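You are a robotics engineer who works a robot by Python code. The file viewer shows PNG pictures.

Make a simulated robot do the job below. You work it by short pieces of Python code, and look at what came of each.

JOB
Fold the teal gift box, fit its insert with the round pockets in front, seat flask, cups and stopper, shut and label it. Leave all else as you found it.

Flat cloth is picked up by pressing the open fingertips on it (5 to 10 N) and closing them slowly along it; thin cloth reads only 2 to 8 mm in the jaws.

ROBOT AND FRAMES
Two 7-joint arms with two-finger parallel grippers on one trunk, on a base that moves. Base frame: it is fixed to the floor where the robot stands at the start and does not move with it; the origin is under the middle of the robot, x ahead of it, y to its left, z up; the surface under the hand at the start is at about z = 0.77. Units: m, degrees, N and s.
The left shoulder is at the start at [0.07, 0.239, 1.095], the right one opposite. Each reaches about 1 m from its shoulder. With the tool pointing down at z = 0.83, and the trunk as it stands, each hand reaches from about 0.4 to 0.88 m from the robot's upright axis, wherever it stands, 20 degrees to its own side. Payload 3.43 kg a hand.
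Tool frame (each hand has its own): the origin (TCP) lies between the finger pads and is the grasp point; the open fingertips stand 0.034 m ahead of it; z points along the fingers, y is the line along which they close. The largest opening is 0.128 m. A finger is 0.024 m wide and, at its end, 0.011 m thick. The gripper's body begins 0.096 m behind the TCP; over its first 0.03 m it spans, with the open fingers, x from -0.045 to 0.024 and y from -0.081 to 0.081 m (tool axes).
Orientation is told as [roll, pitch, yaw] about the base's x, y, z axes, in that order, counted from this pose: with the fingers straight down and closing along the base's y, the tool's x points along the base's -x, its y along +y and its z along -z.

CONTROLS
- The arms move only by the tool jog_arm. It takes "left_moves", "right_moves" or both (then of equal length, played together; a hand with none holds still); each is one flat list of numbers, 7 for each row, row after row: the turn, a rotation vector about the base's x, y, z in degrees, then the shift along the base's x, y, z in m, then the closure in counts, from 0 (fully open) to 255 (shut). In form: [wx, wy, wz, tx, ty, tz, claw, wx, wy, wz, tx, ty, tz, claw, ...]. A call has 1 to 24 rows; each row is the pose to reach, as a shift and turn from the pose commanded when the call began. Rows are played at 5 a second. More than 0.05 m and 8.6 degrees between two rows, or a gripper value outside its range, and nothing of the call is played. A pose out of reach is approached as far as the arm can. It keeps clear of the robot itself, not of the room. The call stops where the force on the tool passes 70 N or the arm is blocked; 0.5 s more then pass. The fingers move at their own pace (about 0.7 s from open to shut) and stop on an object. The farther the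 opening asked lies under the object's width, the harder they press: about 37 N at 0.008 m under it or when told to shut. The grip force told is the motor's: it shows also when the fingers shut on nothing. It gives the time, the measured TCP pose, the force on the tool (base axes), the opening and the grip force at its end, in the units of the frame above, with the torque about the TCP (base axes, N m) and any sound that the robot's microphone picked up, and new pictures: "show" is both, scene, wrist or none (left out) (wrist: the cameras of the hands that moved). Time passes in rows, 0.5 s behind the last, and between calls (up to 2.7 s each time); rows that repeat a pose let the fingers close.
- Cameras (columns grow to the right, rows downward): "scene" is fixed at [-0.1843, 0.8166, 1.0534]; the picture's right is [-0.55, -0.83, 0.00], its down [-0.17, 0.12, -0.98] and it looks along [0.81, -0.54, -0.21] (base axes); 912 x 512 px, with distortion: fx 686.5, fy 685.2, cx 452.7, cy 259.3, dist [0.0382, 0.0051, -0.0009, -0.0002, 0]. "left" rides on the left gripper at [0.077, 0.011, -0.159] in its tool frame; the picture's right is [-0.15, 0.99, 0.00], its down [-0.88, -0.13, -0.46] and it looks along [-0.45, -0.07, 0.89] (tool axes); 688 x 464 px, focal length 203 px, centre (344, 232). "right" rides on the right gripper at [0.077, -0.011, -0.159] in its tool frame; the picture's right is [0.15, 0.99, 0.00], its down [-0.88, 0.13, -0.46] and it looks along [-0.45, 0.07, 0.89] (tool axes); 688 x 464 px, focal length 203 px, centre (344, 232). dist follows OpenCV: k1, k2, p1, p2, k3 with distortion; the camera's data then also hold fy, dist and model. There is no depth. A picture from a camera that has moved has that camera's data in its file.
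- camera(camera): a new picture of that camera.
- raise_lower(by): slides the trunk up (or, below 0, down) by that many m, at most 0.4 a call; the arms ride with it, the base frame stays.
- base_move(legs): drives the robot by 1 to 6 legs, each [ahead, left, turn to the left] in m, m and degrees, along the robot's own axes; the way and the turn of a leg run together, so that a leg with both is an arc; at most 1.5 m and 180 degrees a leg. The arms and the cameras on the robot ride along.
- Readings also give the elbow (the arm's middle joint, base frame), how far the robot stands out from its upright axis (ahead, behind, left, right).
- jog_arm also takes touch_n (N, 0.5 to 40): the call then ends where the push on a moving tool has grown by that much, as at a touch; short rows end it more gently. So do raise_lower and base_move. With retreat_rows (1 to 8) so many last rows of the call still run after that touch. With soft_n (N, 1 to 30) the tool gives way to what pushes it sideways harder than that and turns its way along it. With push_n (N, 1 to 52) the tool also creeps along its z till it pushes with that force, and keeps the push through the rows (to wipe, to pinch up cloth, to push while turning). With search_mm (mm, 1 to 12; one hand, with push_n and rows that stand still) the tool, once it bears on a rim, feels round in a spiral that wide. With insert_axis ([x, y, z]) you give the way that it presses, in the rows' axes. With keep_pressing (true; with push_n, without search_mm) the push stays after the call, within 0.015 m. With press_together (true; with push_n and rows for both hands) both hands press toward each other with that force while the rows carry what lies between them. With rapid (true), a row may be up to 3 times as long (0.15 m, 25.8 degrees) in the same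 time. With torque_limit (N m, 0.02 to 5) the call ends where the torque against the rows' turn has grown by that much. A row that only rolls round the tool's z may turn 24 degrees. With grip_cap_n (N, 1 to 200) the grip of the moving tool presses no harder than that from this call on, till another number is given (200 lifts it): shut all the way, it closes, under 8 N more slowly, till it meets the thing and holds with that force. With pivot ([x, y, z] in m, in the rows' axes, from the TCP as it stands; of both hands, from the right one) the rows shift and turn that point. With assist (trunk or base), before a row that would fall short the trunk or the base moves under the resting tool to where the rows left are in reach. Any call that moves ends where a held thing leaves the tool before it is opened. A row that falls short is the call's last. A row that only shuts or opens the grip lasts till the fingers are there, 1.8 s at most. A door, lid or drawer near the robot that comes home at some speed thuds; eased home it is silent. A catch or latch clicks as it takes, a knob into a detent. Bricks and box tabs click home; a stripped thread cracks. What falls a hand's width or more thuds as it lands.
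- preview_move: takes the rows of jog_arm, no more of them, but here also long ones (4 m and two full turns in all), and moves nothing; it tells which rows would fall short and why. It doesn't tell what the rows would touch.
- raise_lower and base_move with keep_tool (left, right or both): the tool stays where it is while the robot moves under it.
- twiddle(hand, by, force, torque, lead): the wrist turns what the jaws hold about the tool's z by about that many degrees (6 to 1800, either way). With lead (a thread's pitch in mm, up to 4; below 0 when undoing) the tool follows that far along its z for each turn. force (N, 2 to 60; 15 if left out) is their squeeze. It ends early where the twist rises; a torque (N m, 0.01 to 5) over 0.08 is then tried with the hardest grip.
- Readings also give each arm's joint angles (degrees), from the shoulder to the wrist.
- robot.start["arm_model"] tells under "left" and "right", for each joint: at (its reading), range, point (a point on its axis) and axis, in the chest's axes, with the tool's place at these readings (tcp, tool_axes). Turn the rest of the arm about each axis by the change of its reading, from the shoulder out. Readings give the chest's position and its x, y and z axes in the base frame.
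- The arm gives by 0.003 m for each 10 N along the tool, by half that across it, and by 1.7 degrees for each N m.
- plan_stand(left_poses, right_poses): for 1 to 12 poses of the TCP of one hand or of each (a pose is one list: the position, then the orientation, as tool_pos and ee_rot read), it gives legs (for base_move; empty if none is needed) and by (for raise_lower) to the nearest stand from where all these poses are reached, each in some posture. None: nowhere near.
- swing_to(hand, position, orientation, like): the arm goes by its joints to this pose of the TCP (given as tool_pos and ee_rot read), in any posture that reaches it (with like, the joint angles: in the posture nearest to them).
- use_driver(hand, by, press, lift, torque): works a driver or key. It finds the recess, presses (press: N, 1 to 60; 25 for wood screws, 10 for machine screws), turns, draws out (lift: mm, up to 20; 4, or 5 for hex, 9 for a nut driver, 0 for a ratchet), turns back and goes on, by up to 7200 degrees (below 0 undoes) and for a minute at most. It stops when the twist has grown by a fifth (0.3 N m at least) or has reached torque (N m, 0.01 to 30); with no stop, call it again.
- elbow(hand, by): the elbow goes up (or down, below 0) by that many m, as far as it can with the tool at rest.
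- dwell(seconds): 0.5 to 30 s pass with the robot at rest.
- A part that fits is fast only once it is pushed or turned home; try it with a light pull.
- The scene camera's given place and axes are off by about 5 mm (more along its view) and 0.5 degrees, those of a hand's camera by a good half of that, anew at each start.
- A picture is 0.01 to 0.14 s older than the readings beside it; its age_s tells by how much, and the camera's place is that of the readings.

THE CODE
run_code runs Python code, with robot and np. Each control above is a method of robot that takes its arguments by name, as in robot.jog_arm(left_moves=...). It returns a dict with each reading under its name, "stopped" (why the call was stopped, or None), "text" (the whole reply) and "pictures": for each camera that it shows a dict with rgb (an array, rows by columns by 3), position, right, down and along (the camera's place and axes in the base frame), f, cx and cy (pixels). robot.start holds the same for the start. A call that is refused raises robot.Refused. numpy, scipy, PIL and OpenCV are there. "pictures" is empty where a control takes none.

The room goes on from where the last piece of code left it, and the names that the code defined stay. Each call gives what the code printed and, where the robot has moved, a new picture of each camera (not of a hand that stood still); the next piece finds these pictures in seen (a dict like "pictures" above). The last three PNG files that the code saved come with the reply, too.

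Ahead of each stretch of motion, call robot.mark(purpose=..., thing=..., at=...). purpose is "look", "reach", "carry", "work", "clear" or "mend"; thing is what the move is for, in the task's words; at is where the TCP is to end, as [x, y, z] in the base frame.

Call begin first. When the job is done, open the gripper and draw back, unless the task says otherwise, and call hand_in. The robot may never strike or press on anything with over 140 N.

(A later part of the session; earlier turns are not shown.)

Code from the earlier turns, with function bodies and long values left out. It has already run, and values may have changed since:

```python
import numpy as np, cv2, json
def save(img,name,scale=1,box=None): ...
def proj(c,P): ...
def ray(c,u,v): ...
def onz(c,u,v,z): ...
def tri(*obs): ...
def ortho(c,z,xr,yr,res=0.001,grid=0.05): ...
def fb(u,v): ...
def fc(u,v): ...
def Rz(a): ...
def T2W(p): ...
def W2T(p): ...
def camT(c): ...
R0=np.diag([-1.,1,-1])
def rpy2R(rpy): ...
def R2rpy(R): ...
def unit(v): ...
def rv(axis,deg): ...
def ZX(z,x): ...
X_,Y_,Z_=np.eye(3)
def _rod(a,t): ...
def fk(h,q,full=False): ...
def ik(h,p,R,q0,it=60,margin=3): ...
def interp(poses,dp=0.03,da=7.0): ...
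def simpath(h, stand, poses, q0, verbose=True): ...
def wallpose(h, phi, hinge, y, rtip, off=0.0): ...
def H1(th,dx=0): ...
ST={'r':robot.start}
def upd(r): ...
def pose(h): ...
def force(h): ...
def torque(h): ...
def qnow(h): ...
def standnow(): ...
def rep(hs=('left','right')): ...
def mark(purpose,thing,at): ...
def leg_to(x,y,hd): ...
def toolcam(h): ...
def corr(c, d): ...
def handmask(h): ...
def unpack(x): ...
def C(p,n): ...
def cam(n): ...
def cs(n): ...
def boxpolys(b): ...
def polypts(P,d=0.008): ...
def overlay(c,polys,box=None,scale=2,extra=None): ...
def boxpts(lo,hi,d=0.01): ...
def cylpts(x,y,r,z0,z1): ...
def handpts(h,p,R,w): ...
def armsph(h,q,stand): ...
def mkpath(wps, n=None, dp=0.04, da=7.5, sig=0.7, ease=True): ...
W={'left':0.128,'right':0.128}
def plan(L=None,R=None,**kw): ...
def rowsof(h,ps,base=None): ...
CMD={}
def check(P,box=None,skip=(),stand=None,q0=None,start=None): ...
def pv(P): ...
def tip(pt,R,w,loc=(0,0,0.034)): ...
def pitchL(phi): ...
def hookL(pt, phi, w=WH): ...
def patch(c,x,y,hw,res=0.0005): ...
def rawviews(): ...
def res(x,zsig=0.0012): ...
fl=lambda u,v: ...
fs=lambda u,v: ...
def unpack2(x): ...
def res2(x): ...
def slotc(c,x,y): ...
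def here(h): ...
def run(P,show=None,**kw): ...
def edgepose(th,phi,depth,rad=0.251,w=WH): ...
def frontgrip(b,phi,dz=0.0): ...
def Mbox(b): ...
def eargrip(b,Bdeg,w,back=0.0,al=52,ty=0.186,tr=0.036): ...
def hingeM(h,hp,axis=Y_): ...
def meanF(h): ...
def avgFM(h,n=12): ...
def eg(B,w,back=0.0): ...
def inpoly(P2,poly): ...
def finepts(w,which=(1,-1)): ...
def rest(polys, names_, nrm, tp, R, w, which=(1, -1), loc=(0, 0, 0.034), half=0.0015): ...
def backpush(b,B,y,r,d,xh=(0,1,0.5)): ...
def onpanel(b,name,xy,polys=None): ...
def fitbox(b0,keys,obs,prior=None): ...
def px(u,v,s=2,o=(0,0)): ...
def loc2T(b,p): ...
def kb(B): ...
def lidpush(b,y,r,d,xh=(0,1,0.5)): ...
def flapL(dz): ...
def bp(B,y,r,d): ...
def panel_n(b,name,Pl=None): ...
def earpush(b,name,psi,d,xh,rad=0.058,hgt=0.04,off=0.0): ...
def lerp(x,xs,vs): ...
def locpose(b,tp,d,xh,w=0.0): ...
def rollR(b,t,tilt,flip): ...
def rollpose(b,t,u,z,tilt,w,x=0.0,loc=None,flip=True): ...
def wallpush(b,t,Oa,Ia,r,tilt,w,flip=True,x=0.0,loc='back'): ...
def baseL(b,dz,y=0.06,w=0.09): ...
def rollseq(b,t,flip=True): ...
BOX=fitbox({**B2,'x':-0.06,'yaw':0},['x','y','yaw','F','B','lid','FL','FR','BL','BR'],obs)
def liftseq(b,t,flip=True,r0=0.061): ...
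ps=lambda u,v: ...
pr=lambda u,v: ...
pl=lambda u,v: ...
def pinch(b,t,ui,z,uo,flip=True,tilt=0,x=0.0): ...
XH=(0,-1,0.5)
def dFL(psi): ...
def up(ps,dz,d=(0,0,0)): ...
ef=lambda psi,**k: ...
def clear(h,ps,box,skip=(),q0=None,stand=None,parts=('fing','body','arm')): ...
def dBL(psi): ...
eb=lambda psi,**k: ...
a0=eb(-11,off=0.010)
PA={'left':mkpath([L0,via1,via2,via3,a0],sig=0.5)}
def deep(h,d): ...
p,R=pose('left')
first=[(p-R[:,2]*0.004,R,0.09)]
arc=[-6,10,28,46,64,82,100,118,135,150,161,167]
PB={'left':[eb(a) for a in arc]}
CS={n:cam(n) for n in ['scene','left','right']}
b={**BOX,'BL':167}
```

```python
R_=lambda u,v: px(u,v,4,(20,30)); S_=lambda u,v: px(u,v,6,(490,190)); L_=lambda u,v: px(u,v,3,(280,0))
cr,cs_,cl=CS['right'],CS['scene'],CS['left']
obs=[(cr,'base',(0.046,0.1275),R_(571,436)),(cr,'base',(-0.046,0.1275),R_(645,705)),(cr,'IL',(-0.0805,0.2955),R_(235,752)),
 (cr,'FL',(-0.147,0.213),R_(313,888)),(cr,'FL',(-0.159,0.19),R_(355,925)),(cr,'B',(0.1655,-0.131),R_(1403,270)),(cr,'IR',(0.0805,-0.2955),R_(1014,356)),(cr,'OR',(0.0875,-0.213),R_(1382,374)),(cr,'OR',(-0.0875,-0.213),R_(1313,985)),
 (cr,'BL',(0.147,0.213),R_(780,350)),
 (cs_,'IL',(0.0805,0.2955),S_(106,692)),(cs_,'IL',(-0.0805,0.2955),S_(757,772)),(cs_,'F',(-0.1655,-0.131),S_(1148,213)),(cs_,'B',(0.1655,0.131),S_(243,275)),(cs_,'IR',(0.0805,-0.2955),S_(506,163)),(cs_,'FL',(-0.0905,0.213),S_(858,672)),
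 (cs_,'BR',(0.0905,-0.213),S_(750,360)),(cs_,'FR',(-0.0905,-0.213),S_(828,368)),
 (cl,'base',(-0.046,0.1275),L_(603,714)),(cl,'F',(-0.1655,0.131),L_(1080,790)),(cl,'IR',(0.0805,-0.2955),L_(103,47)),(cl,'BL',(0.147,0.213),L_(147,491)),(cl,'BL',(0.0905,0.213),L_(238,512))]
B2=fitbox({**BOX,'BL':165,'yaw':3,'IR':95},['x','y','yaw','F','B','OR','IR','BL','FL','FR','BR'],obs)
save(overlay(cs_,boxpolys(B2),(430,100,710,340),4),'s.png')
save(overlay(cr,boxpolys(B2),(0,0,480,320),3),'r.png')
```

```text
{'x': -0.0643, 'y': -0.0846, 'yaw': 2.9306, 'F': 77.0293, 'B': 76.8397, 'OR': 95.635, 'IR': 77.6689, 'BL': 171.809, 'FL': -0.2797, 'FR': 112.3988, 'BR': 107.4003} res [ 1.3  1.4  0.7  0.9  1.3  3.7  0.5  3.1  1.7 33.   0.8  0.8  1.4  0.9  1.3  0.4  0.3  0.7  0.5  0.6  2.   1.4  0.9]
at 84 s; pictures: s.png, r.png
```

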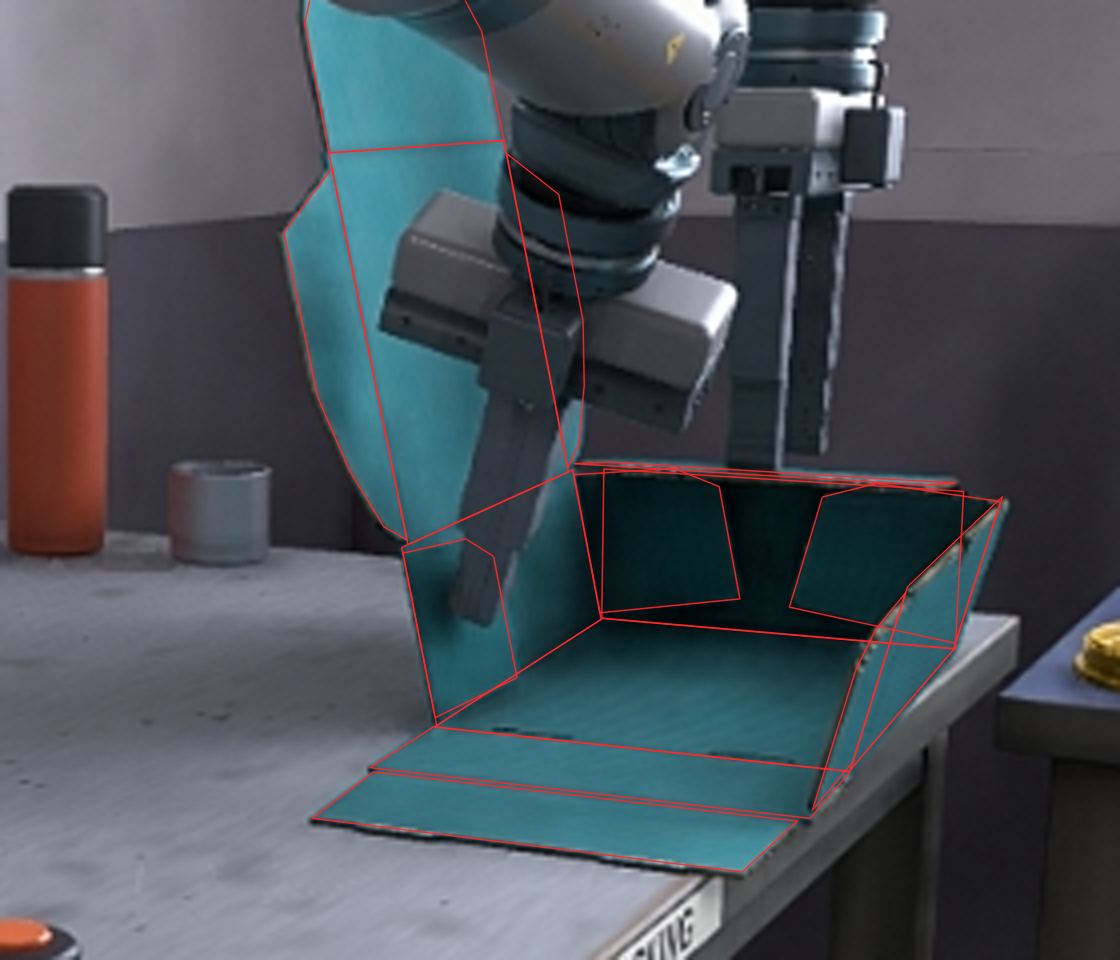

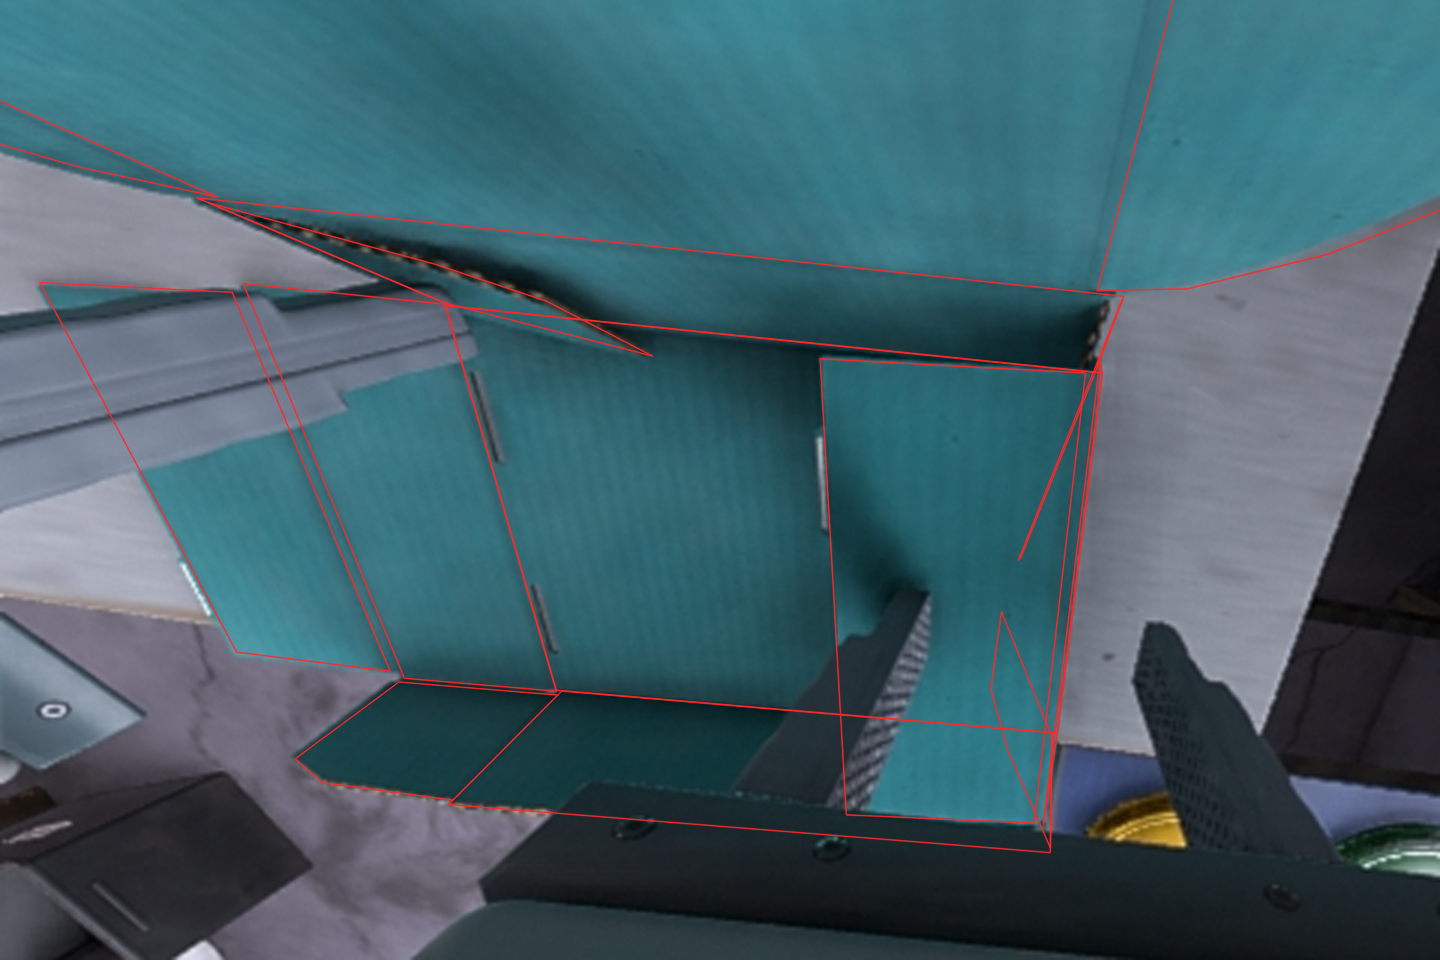

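```python
BOX=dict(B2); BOX['BL']=86
def holdL(b,xf,zf,w,tl=9,y=0.128):
    # front fingertip's pad corner at local (xf,y,zf); wrist leans toward the robot by tl
    Rb,tb=Mbox(b); R=ZX(Rb@rv(Y_,-tl)@(-Z_),Rb@(-Y_)); s=np.sign((Rb.T@R)[0,1])
    return (tb+Rb@np.array([xf,y,zf])-R@np.array([0,-s*w/2,0.034]),R,w)
h0=holdL(BOX,-0.116,0.092,0.128)
print((Mbox(BOX)[0].T@h0[1]).round(2))
back=[earpush(BOX,'BL',a,dBL(a),XH,rad=r_,hgt=hg)[0] for a,r_,hg in ((150,0.048,0.046),(125,0.05,0.054),(100,0.052,0.064))]
v=locpose(BOX,(0.025,0.15,0.108),(-0.15,0.25,0.95),XH,0.0)
P=plan(L=back+[v,up(h0,0.008,(0.012,0.008,0))[:2]+(0.08,),h0],sig=0.4)
check(P,box=BOX,skip=('BL',))
for p,R,w in P['left']: print((Mbox(BOX)[0].T@(p+R[:,2]*0.034-Mbox(BOX)[1])).round(3),round(w,3))
```

```text
[[ 0.   -0.99  0.16]
 [-1.    0.    0.  ]
 [-0.   -0.16 -0.99]]
rows 9 ik {'left': array([0., 0.])} q {'left': array([  97.,    5., -104.,  114.,  -98.,   78.,   21.])}
  near: l-fing-b_F 0.018@7, l-body-b_DL 0.020@0, l-fing-b_FL 0.020@7, l-fing-b_B 0.024@0, l-body-b_lid 0.030@0, l-fing-b_lid 0.033@0
[0.064 0.101 0.055] 0.0
[0.052 0.12  0.068] 0.0
[0.045 0.136 0.082] 0.0
[0.034 0.144 0.096] 0.0
[0.018 0.147 0.107] 0.01
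[-0.009  0.142  0.109] 0.042
[-0.036  0.136  0.109] 0.079
[-0.049  0.13   0.104] 0.115
[-0.053  0.128  0.102] 0.128
at 84 s; pictures: none, as the robot has not moved
```

```python
mark('reach','front wall and back left ear',h0[0])
r=run(P); rep()
CS={n:cam(n) for n in ['scene','left','right']}
save(overlay(CS['scene'],boxpolys(BOX),(470,130,710,340),5),'s.png')
save(overlay(CS['left'],boxpolys(BOX),(120,0,568,300),3),'l.png')
save(overlay(CS['right'],boxpolys(BOX),(0,0,480,320),3),'r.png')
```

```text
t 86.9 stopped: None []
  l p [-0.1282  0.0395  0.9159] z [ 0.151  0.005 -0.988] x [ 0.046 -0.999  0.002] F [-0.9 -0.7  0. ] M [-0.03  0.01 -0.02] w 0.128 g 0.1 q [  97.    5. -104.  115.  -98.   78.   22.]
  r p [-0.0585 -0.1992  0.901 ] z [ 0.009  0.014 -1.   ] x [ 1.    -0.001  0.009] F [ 2.3 -0.2  8.8] M [ 0.39  0.02 -0.03] w 0.0725 g 0.1 q [ 77.  58. -82. 116. -97.  90.  59.]
at 87 s; pictures: scene, left, s.png, l.png, r.png
```

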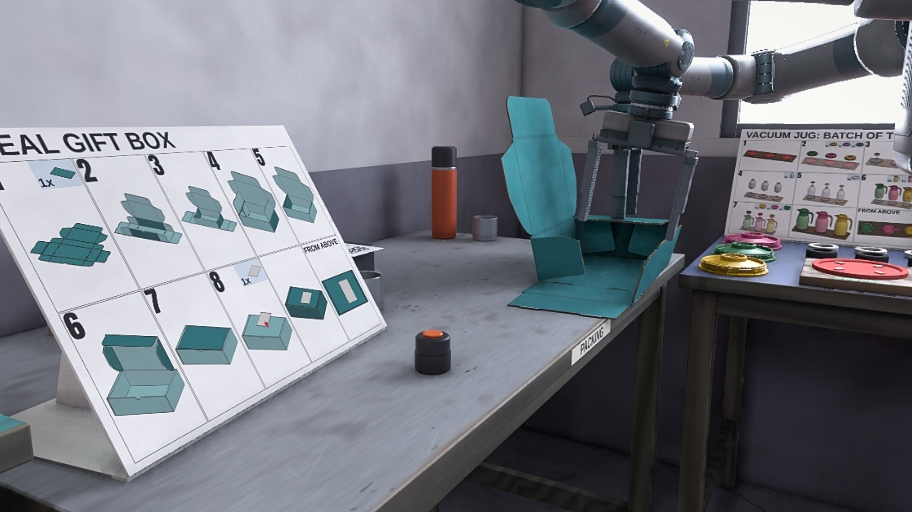

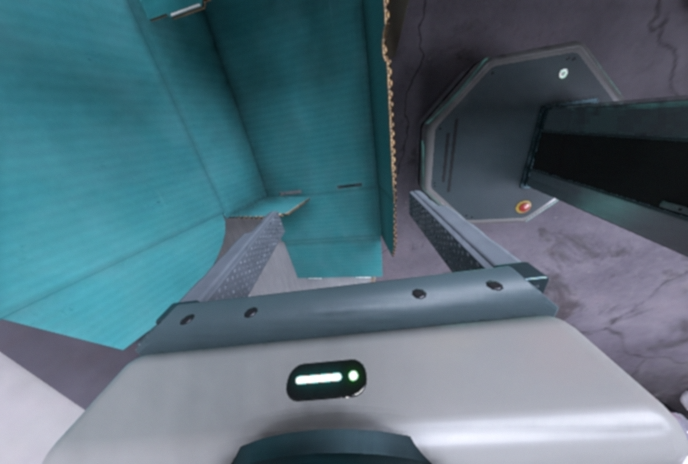

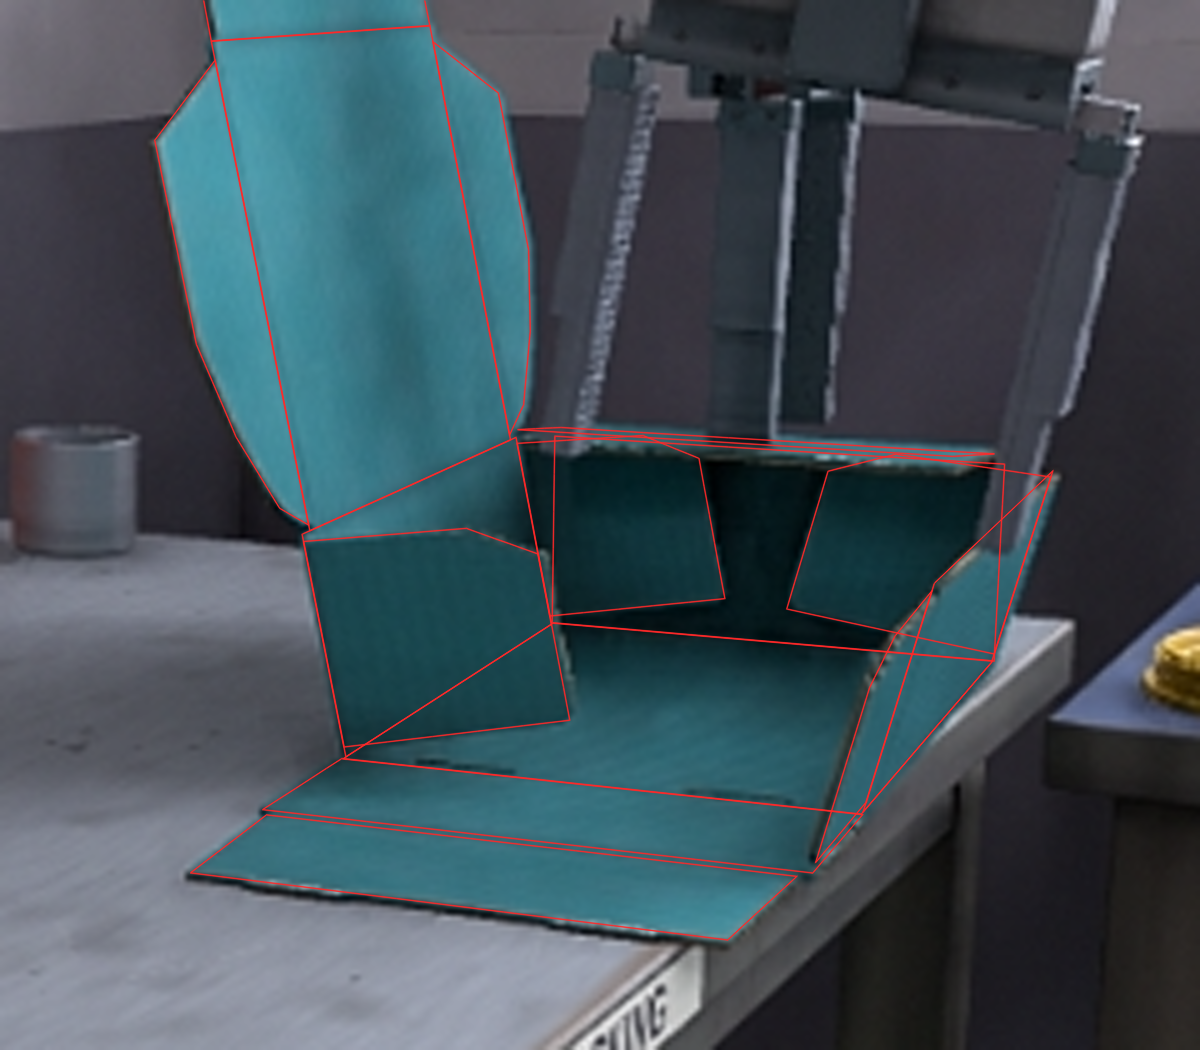

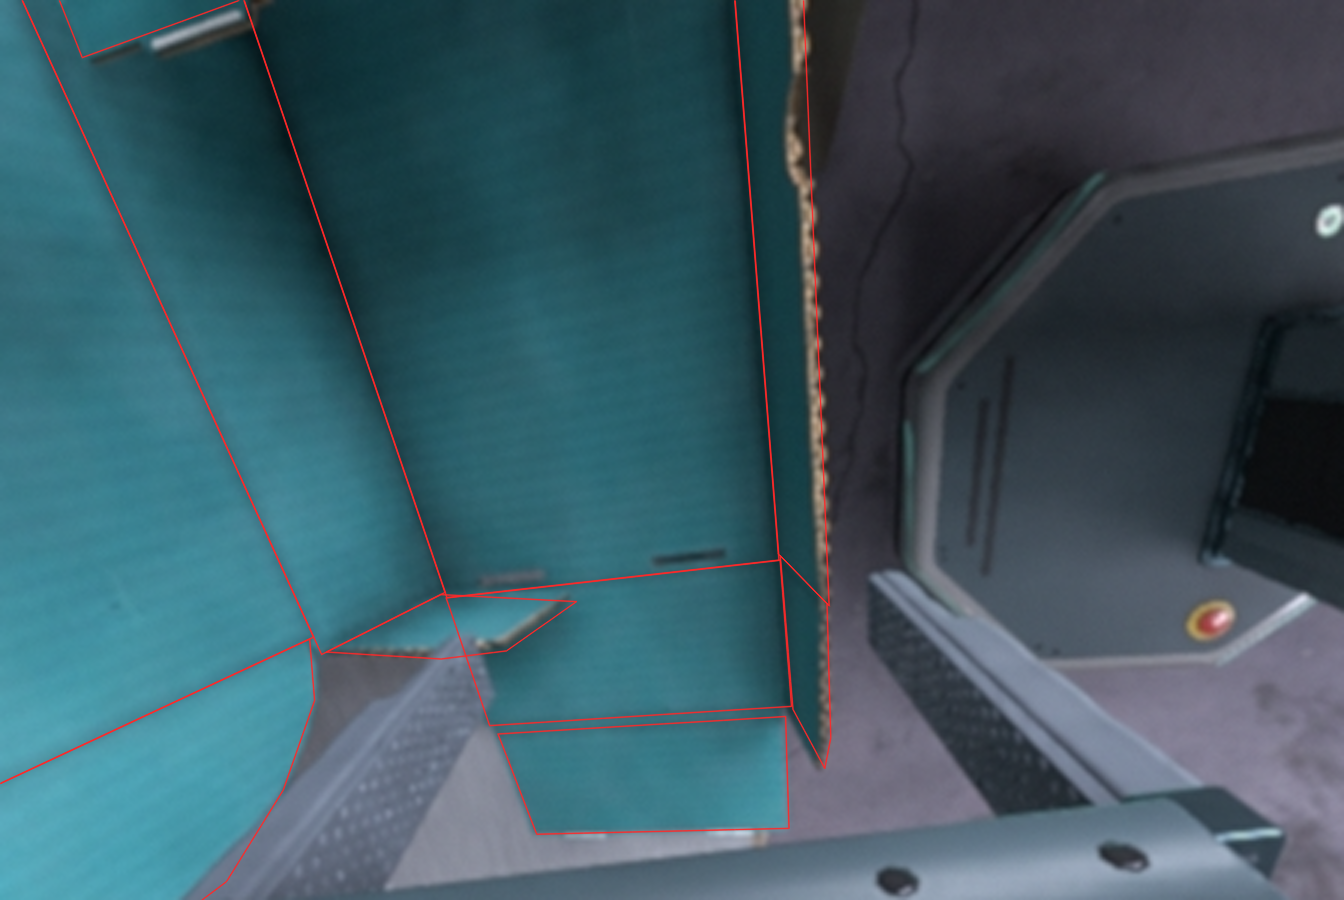

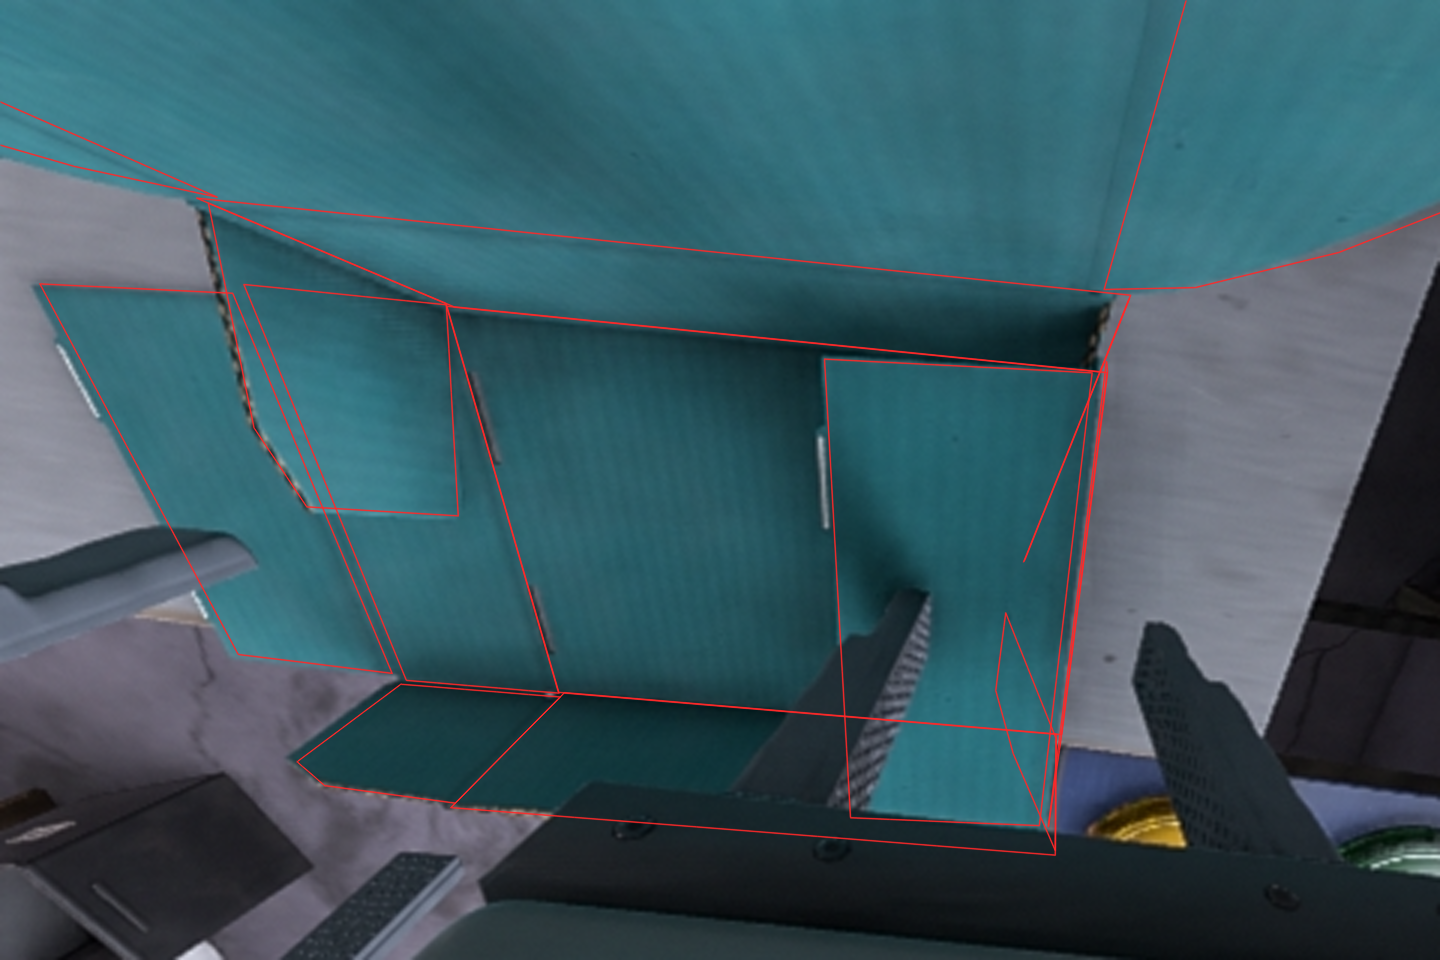

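```python
BOX['BL']=87; BOX['FL']=-1.5; BOX['F']=76
def locR(h='right',t=-1,b=None):
    b=b or BOX; Rb,tb=Mbox(b); p,R=pose(h); l=Rb.T@(p+R[:,2]*0.034-tb); w=ST['r'][h+'_gripper_width']
    return dict(x=round(l[0],4),ui=round(t*l[1]-w/2,4),uo=round(t*l[1]+w/2,4),z=round(l[2],4))
print(locR()); l0=locR()
Ls=[holdL(BOX,*a,y=0.130) for a in ((-0.114,0.078,0.128),(-0.107,0.069,0.128),(-0.097,0.067,0.128),(-0.0895,0.066,0.128),(-0.089,0.062,0.1245),(-0.089,0.058,0.119),(-0.089,0.0545,0.113))]
n=len(Ls)
Rs=[pinch(BOX,-1,l0['ui']+0.009*s,l0['z']-0.002,l0['uo']+0.009*s-0.012*k/(n-1),x=l0['x']) for k,s in enumerate(np.minimum(np.arange(1,n+1)/4,1))]
deep('right',0.004)
mark('work','front and back walls (hold upright)',Ls[-1][0])
r=run({'left':Ls,'right':Rs}); rep(); print(locR())
CS={n:cam(n) for n in ['scene','left','right']}
b={**BOX,'F':90,'B':90,'OR':89,'IR':90,'FR':90,'BR':90}
save(overlay(CS['scene'],boxpolys(b),(470,130,710,340),5),'s.png')
save(overlay(CS['left'],boxpolys(b),(120,0,568,300),3),'l.png')
save(overlay(CS['right'],boxpolys(b),(0,0,480,320),3),'r.png')
```

```text
{'x': np.float64(0.0002), 'ui': np.float64(0.078), 'uo': np.float64(0.1505), 'z': np.float64(0.087)}
t 89.1 stopped: None []
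  l p [-0.1091  0.0427  0.8762] z [ 0.156  0.008 -0.988] x [ 0.053 -0.999  0.   ] F [-0.8 -0.2  1. ] M [ 0.01 -0.09  0.02] w 0.1131 g 0.0 q [  94.    5. -107.  111. -101.   76.   20.]
  r p [-0.0586 -0.2041  0.9007] z [-0.001 -0.007 -1.   ] x [ 0.999  0.052 -0.002] F [-1.3  0.   1.7] M [0.01 0.03 0.05] w 0.0604 g 0.1 q [ 78.  57. -82. 116. -97.  91.  56.]
{'x': np.float64(-0.0005), 'ui': np.float64(0.0897), 'uo': np.float64(0.1501), 'z': np.float64(0.0867)}
at 89 s; pictures: scene, right, left, s.png, l.png, r.png
```

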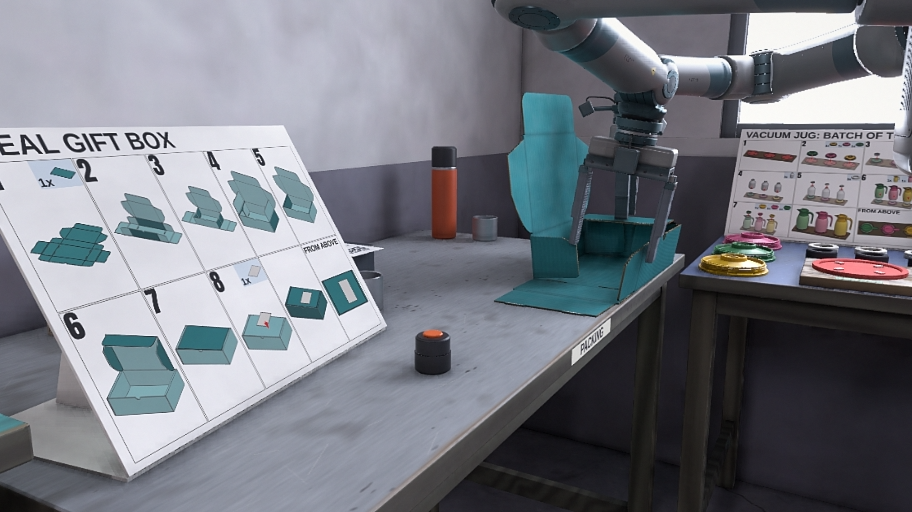

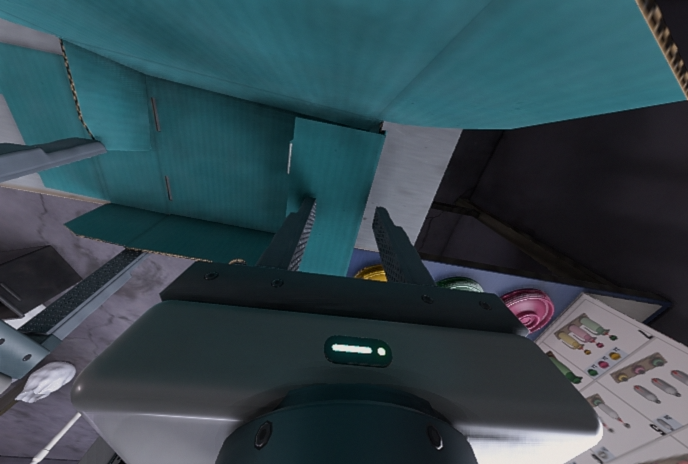

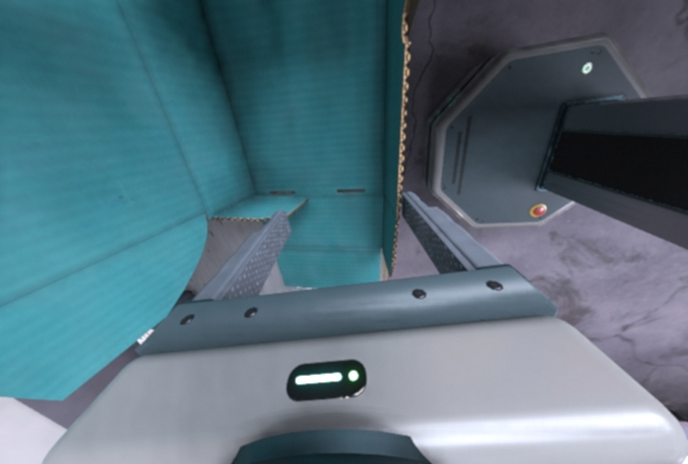

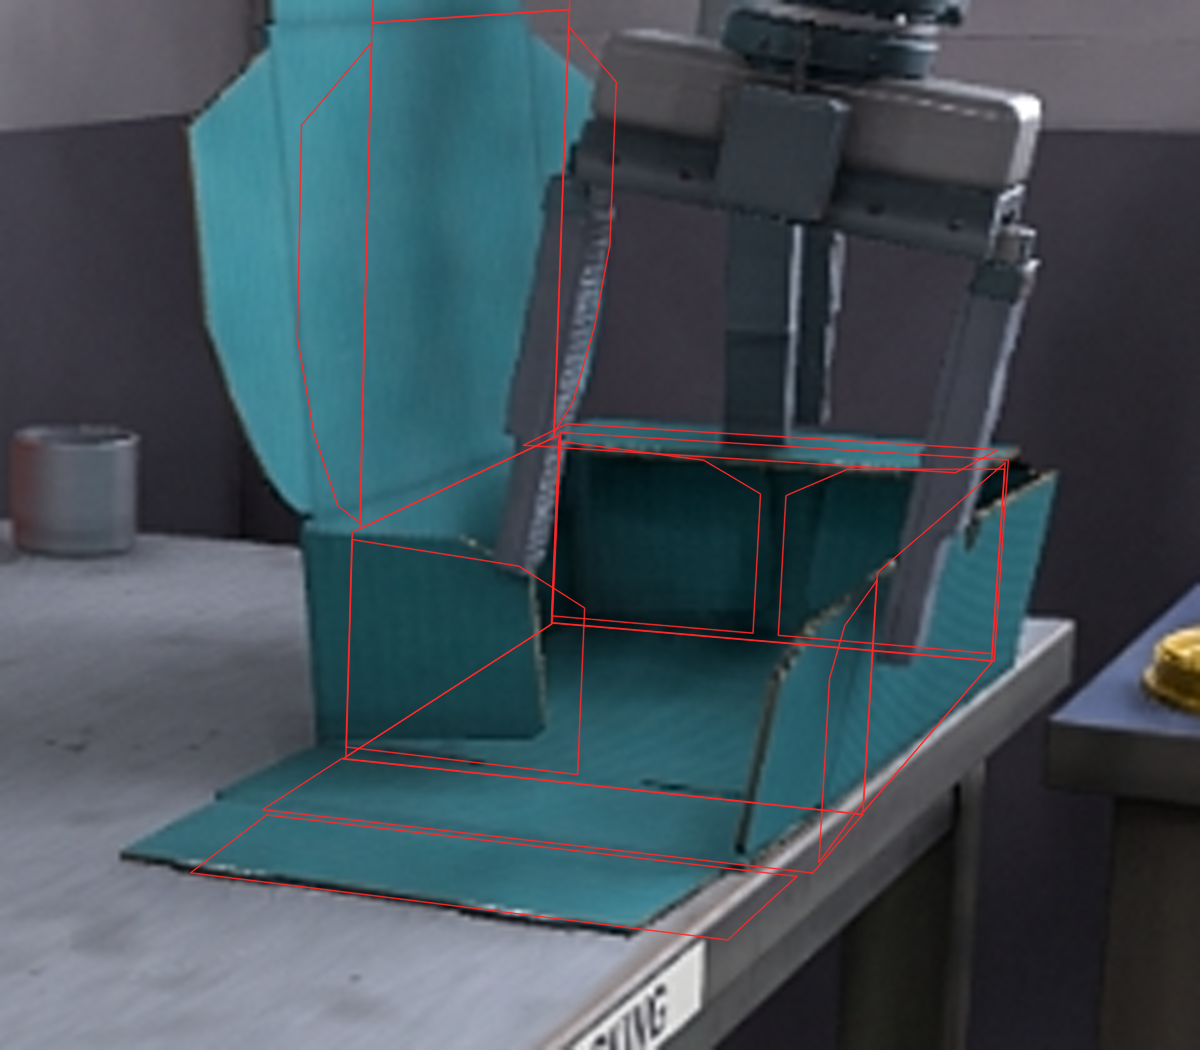

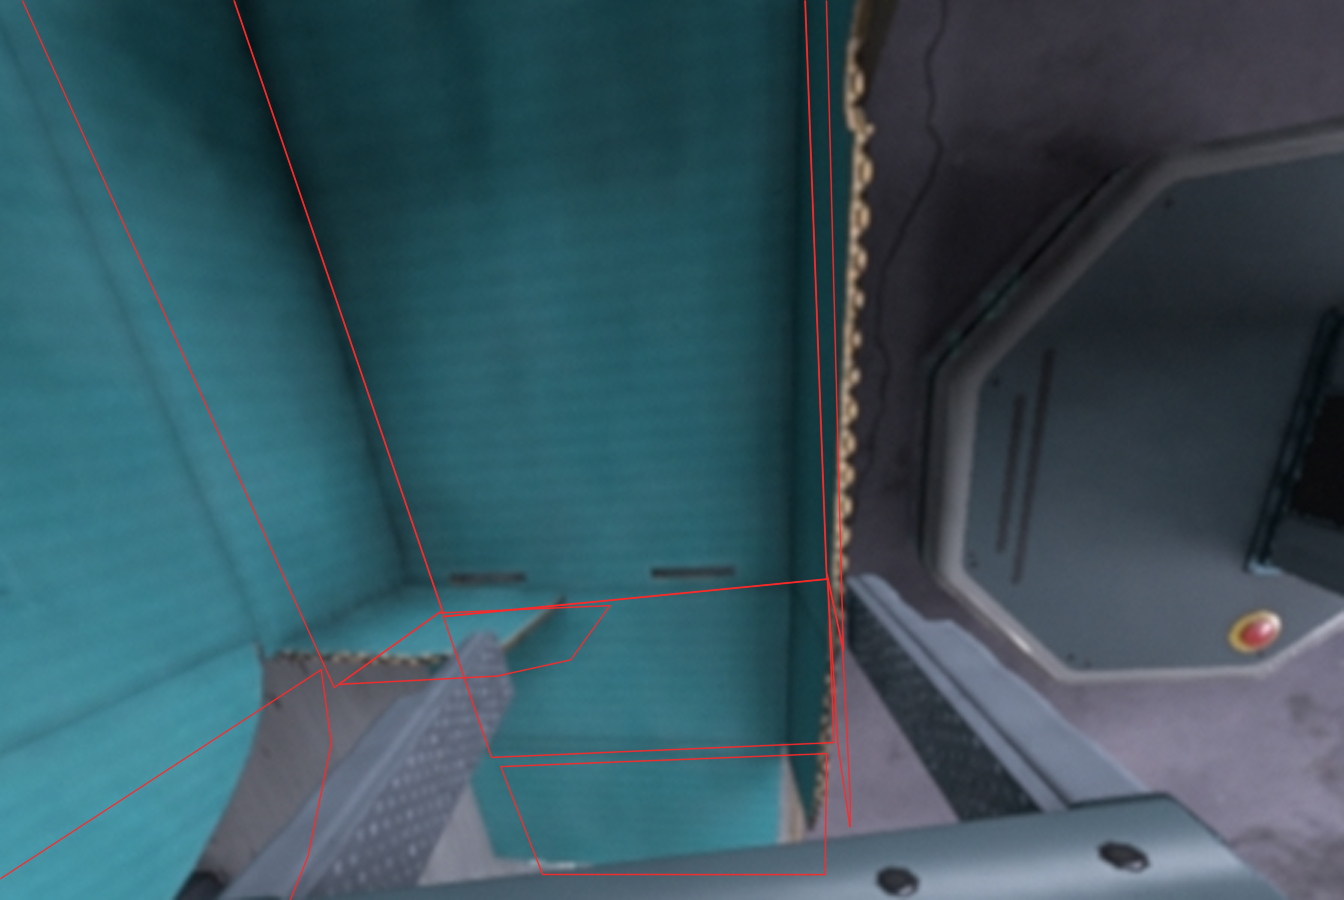

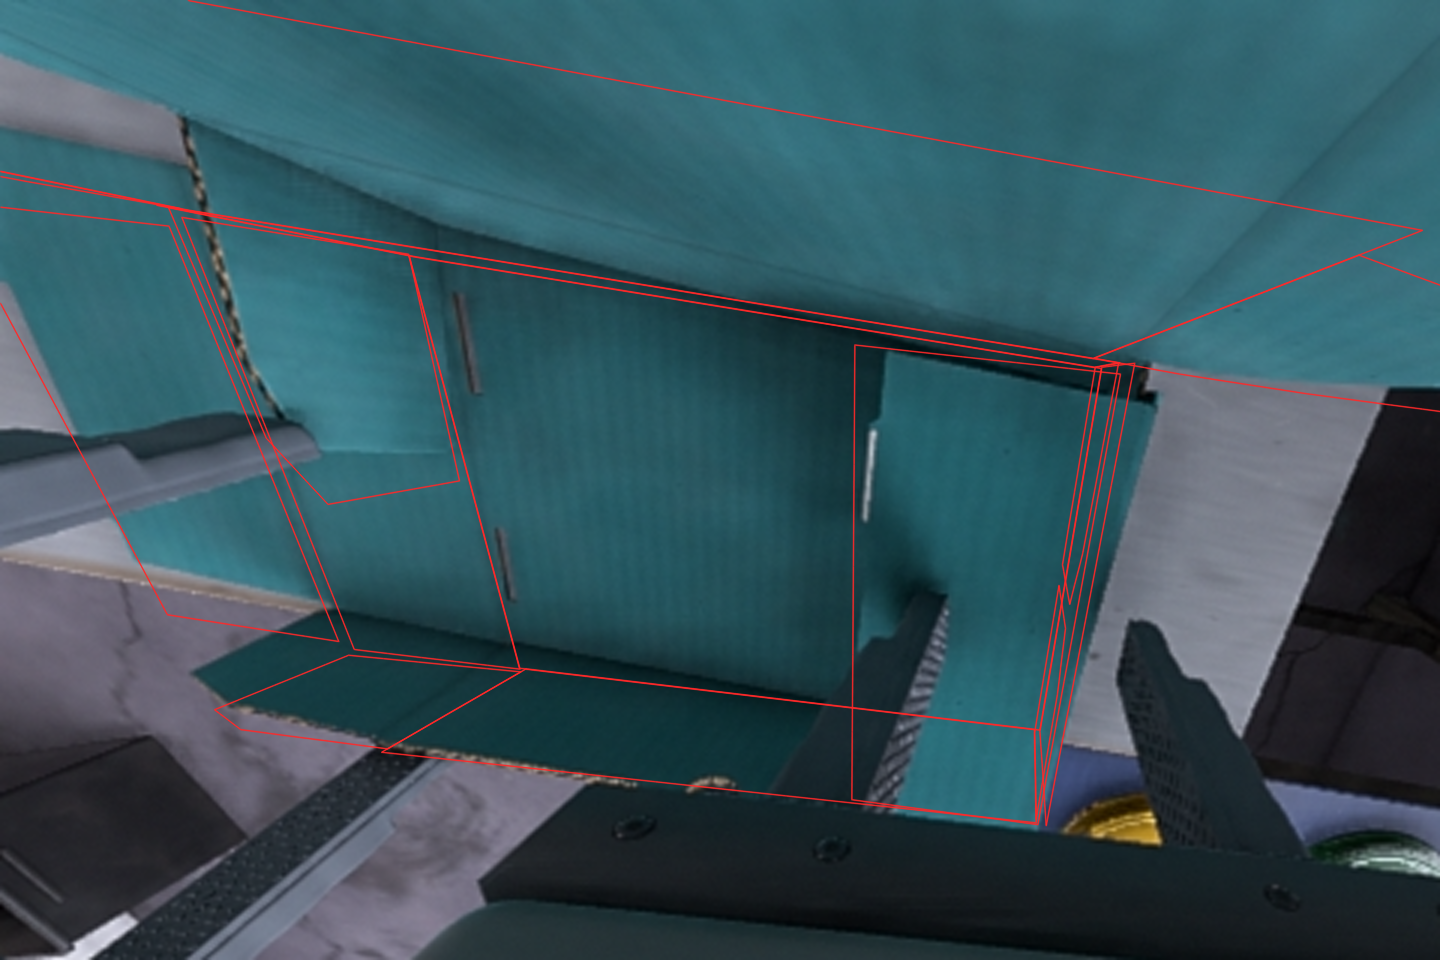

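```python
R_=lambda u,v: px(u,v,3,(0,0)); S_=lambda u,v: px(u,v,5,(470,130)); L_=lambda u,v: px(u,v,3,(120,0))
cr,cs_,cl=CS['right'],CS['scene'],CS['left']
obs=[(cr,'base',(0.046,0.1275),R_(467,343)),(cr,'base',(-0.046,0.1275),R_(507,564)),(cr,'FL',(-0.147,0.213),R_(191,673)),(cr,'FL',(-0.159,0.19),R_(230,704)),
 (cr,'B',(0.1655,-0.131),R_(1150,362)),(cr,'IR',(0.0805,-0.2955),R_(886,351)),(cr,'OR',(0.0875,-0.213),R_(1157,395)),(cr,'B',(0.1655,0.131),R_(182,117)),(cr,'BL',(0.0905,0.213),R_(447,452)),
 (cs_,'IL',(0.0805,0.2955),S_(121,855)),(cs_,'IL',(-0.0805,0.2955),S_(632,933)),(cs_,'F',(-0.1655,-0.131),S_(1056,474)),(cs_,'B',(0.1655,0.131),S_(302,518)),(cs_,'FL',(-0.0905,0.213),S_(741,851)),(cs_,'OR',(-0.0875,-0.213),S_(1016,452)),
 (cs_,'BL',(0.0905,0.213),S_(547,735)),
 (cl,'base',(-0.046,0.1275),L_(692,572)),(cl,'base',(0.046,0.1275),L_(487,578)),(cl,'B',(0.1655,0.131),L_(262,655)),(cl,'BL',(0.0905,0.213),L_(563,598))]
B2=fitbox({**BOX,'yaw':0,'IR':95,'F':83,'B':83},['x','y','yaw','F','B','OR','IR','BL','FL'],obs); B2.update(FR=88,BR=88)
save(overlay(cs_,boxpolys(B2),(470,130,710,340),5),'s.png')
save(overlay(cr,boxpolys(B2),(0,0,480,320),3),'r.png')
print(locR(b=B2))
```

```text
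{'x': -0.0604, 'y': -0.0896, 'yaw': -1.572, 'F': 80.8934, 'B': 83.7861, 'OR': 91.194, 'IR': 90.1628, 'BL': 87.9937, 'FL': 1.6597} res [1.7 1.  0.7 1.6 3.5 0.5 0.4 3.8 1.1 0.6 1.1 1.  0.9 1.  2.1 1.3 0.1 0.3 1.2 1.4]
{'x': np.float64(0.0049), 'ui': np.float64(0.0844), 'uo': np.float64(0.1448), 'z': np.float64(0.0867)}
at 89 s; pictures: s.png, r.png
```

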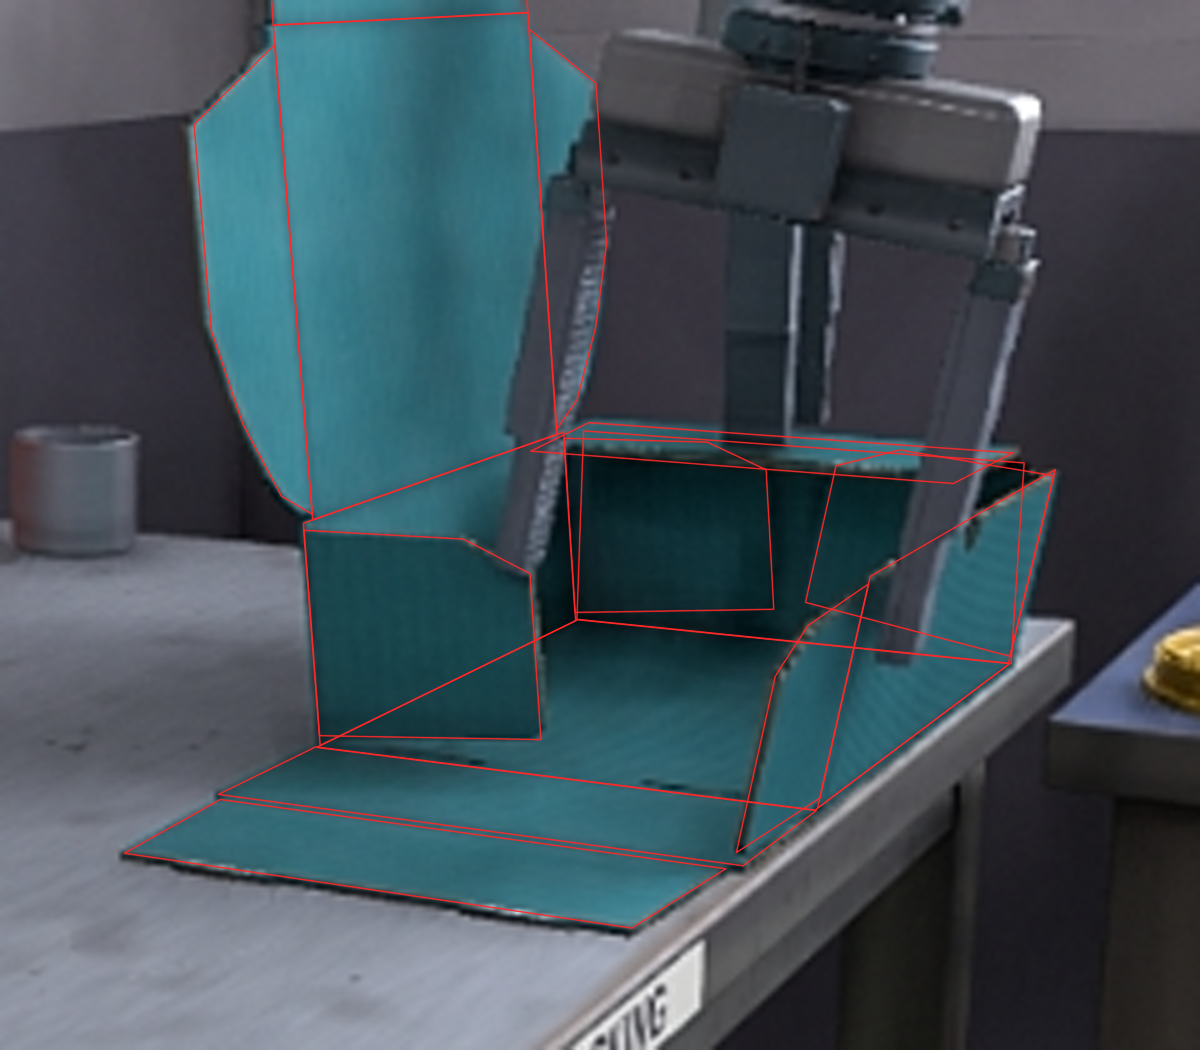

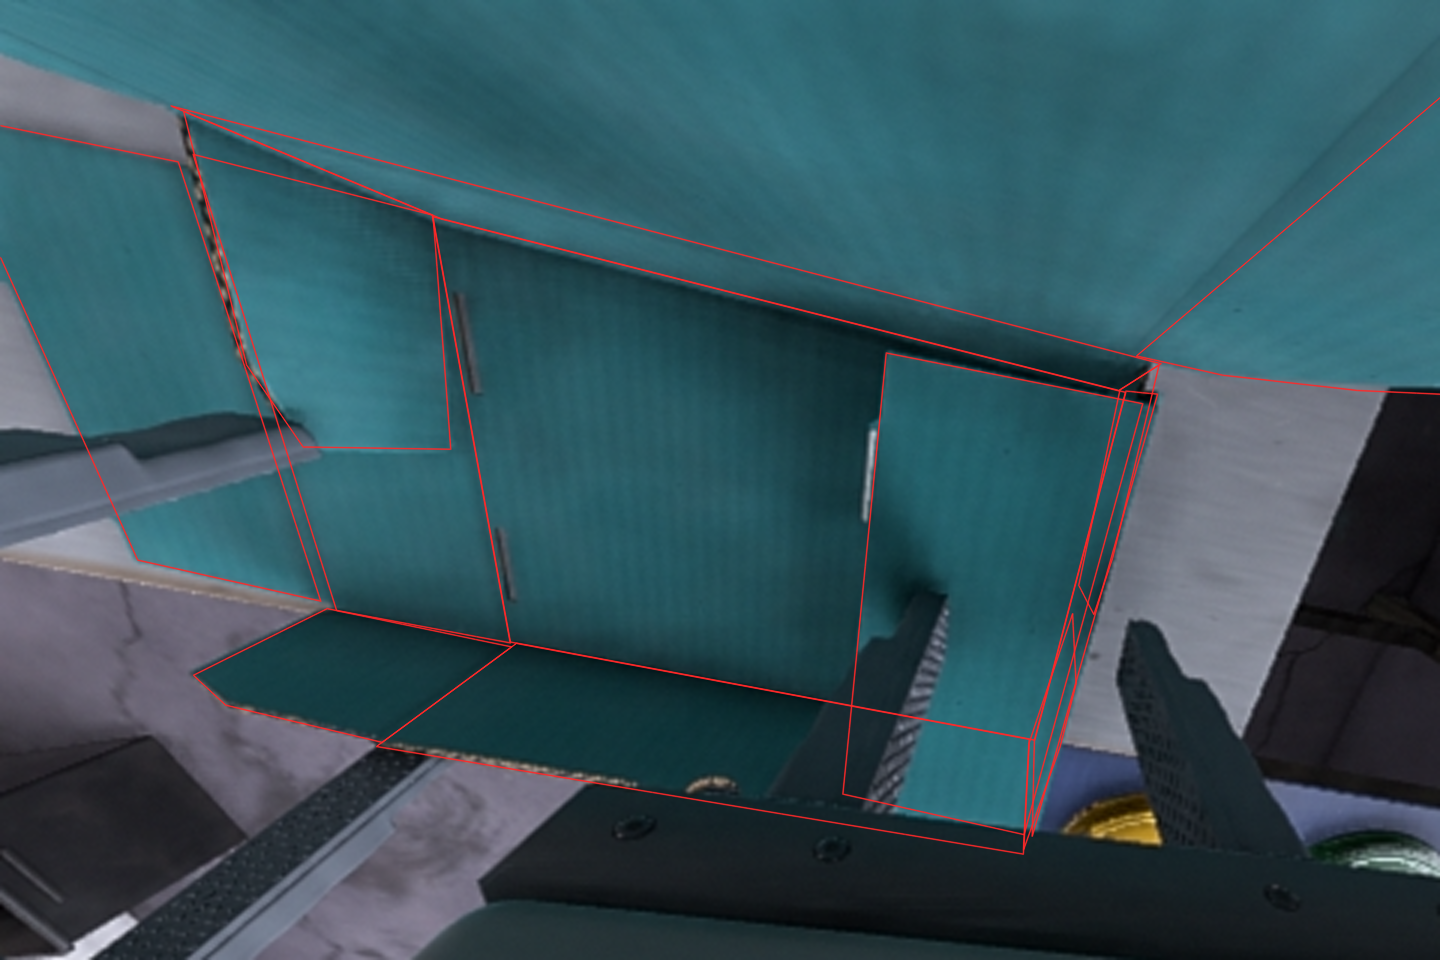

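```python
BOX=dict(B2)
def pinch2(b,t,ui,z,uo,x=0.0,lean=0,flip=True):
    Rb,tb=Mbox(b); R=Rb@rv(Y_,-lean)@(Rz(np.pi) if flip else np.eye(3))@R0; w=max(uo-ui,0.0)
    return (tb+Rb@np.array([x,t*(ui+uo)/2,z])-R[:,2]*0.034,R,w)
def rollpt(O,I,r):
    a=np.radians([O,O+I/2,O+I]); u=0.134+0.079*np.cos(a[0])+0.006*np.cos(a[1])+r*np.cos(a[2])+0.0015*np.sin(a[2]); z=0.079*np.sin(a[0])+0.006*np.sin(a[1])+r*np.sin(a[2])-0.0015*np.cos(a[2])
    return u,z
sq=[(96,0.045,0.144,1),(104,0.045,0.142,2),(114,0.045,0.140,4),(126,0.045,0.139,5),(138,0.046,0.138,6),(149,0.047,0.138,6),(159,0.049,0.138,6)]
Rs=[]
for I,r_,uo,ln in sq:
    u,z=rollpt(90,I,r_); print(I,round(u,4),round(z,4)); Rs.append(pinch2(BOX,-1,u,z+0.012*np.sin(np.radians(ln)),uo,x=0.004,lean=ln))
check({'right':Rs},box=[{**BOX,'B':86,'IR':s[0]} for s in sq],skip=('IR',))
```

```text
96 0.0846 0.0798
104 0.0852 0.0733
114 0.0872 0.0653
126 0.0914 0.0565
138 0.0965 0.048
149 0.1027 0.0411
159 0.1091 0.0349
rows 7 ik {'right': array([0., 0.])} q {'right': array([  71.,   61.,  -84.,  119., -108.,   83.,   62.])}
  near: l-fing-b_BL 0.004@0, r-fing-b_BR 0.004@6, r-fing-b_OR 0.005@6, r-fing-b_FR 0.005@6, l-fing-b_F 0.006@0, l-fing-b_FL 0.008@0, r-body-b_tuck 0.011@0, r-body-b_lid 0.018@1, r-body-b_DR 0.022@1, r-fing-b_base 0.034@6
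at 89 s; pictures: none, as the robot has not moved
```

```python
mark('work','gift box inner side wall',Rs[-1][0])
r=run({'right':Rs},touch_n=14); rep(); print(locR())
CS={n:cam(n) for n in ['scene','left','right']}
b={**BOX,'OR':90,'IR':159}
save(overlay(CS['scene'],boxpolys(b),(470,130,710,340),5),'s.png')
save(CS['left']['rgb'],'l.png',3,(120,0,568,300))
save(CS['right']['rgb'],'r.png',3,(100,0,580,320))
```

```text
STOPPED stopped in row 5 (right hand): the force on the tool changed by as much as was asked; the commanded pose now lies on the row's line, as far along as the tool got
t 91.1 stopped: stopped in row 5 (right hand): the force on the tool changed by as much as was asked; the commanded pose now lies on the row's line, as far along as the tool got []
  l p [-0.109   0.0421  0.8757] z [ 0.154  0.008 -0.988] x [ 0.053 -0.999 -0.   ] F [-1.3  0.8  1.5] M [-0.01  0.    0.  ] w 0.1133 g 0.0 q [  94.    5. -107.  111. -101.   76.   20.]
  r p [-0.0632 -0.2053  0.8805] z [ 0.078 -0.001 -0.997] x [ 0.996 -0.03   0.078] F [-0.5 -1.   0.8] M [ 0.2   0.01 -0.04] w 0.0434 g 6.0 q [  74.   59.  -82.  120. -104.   87.   63.]
{'x': np.float64(0.0031), 'ui': np.float64(0.094), 'uo': np.float64(0.1374), 'z': np.float64(0.0666)}
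at 91 s; pictures: scene, right, s.png, l.png, r.png
```

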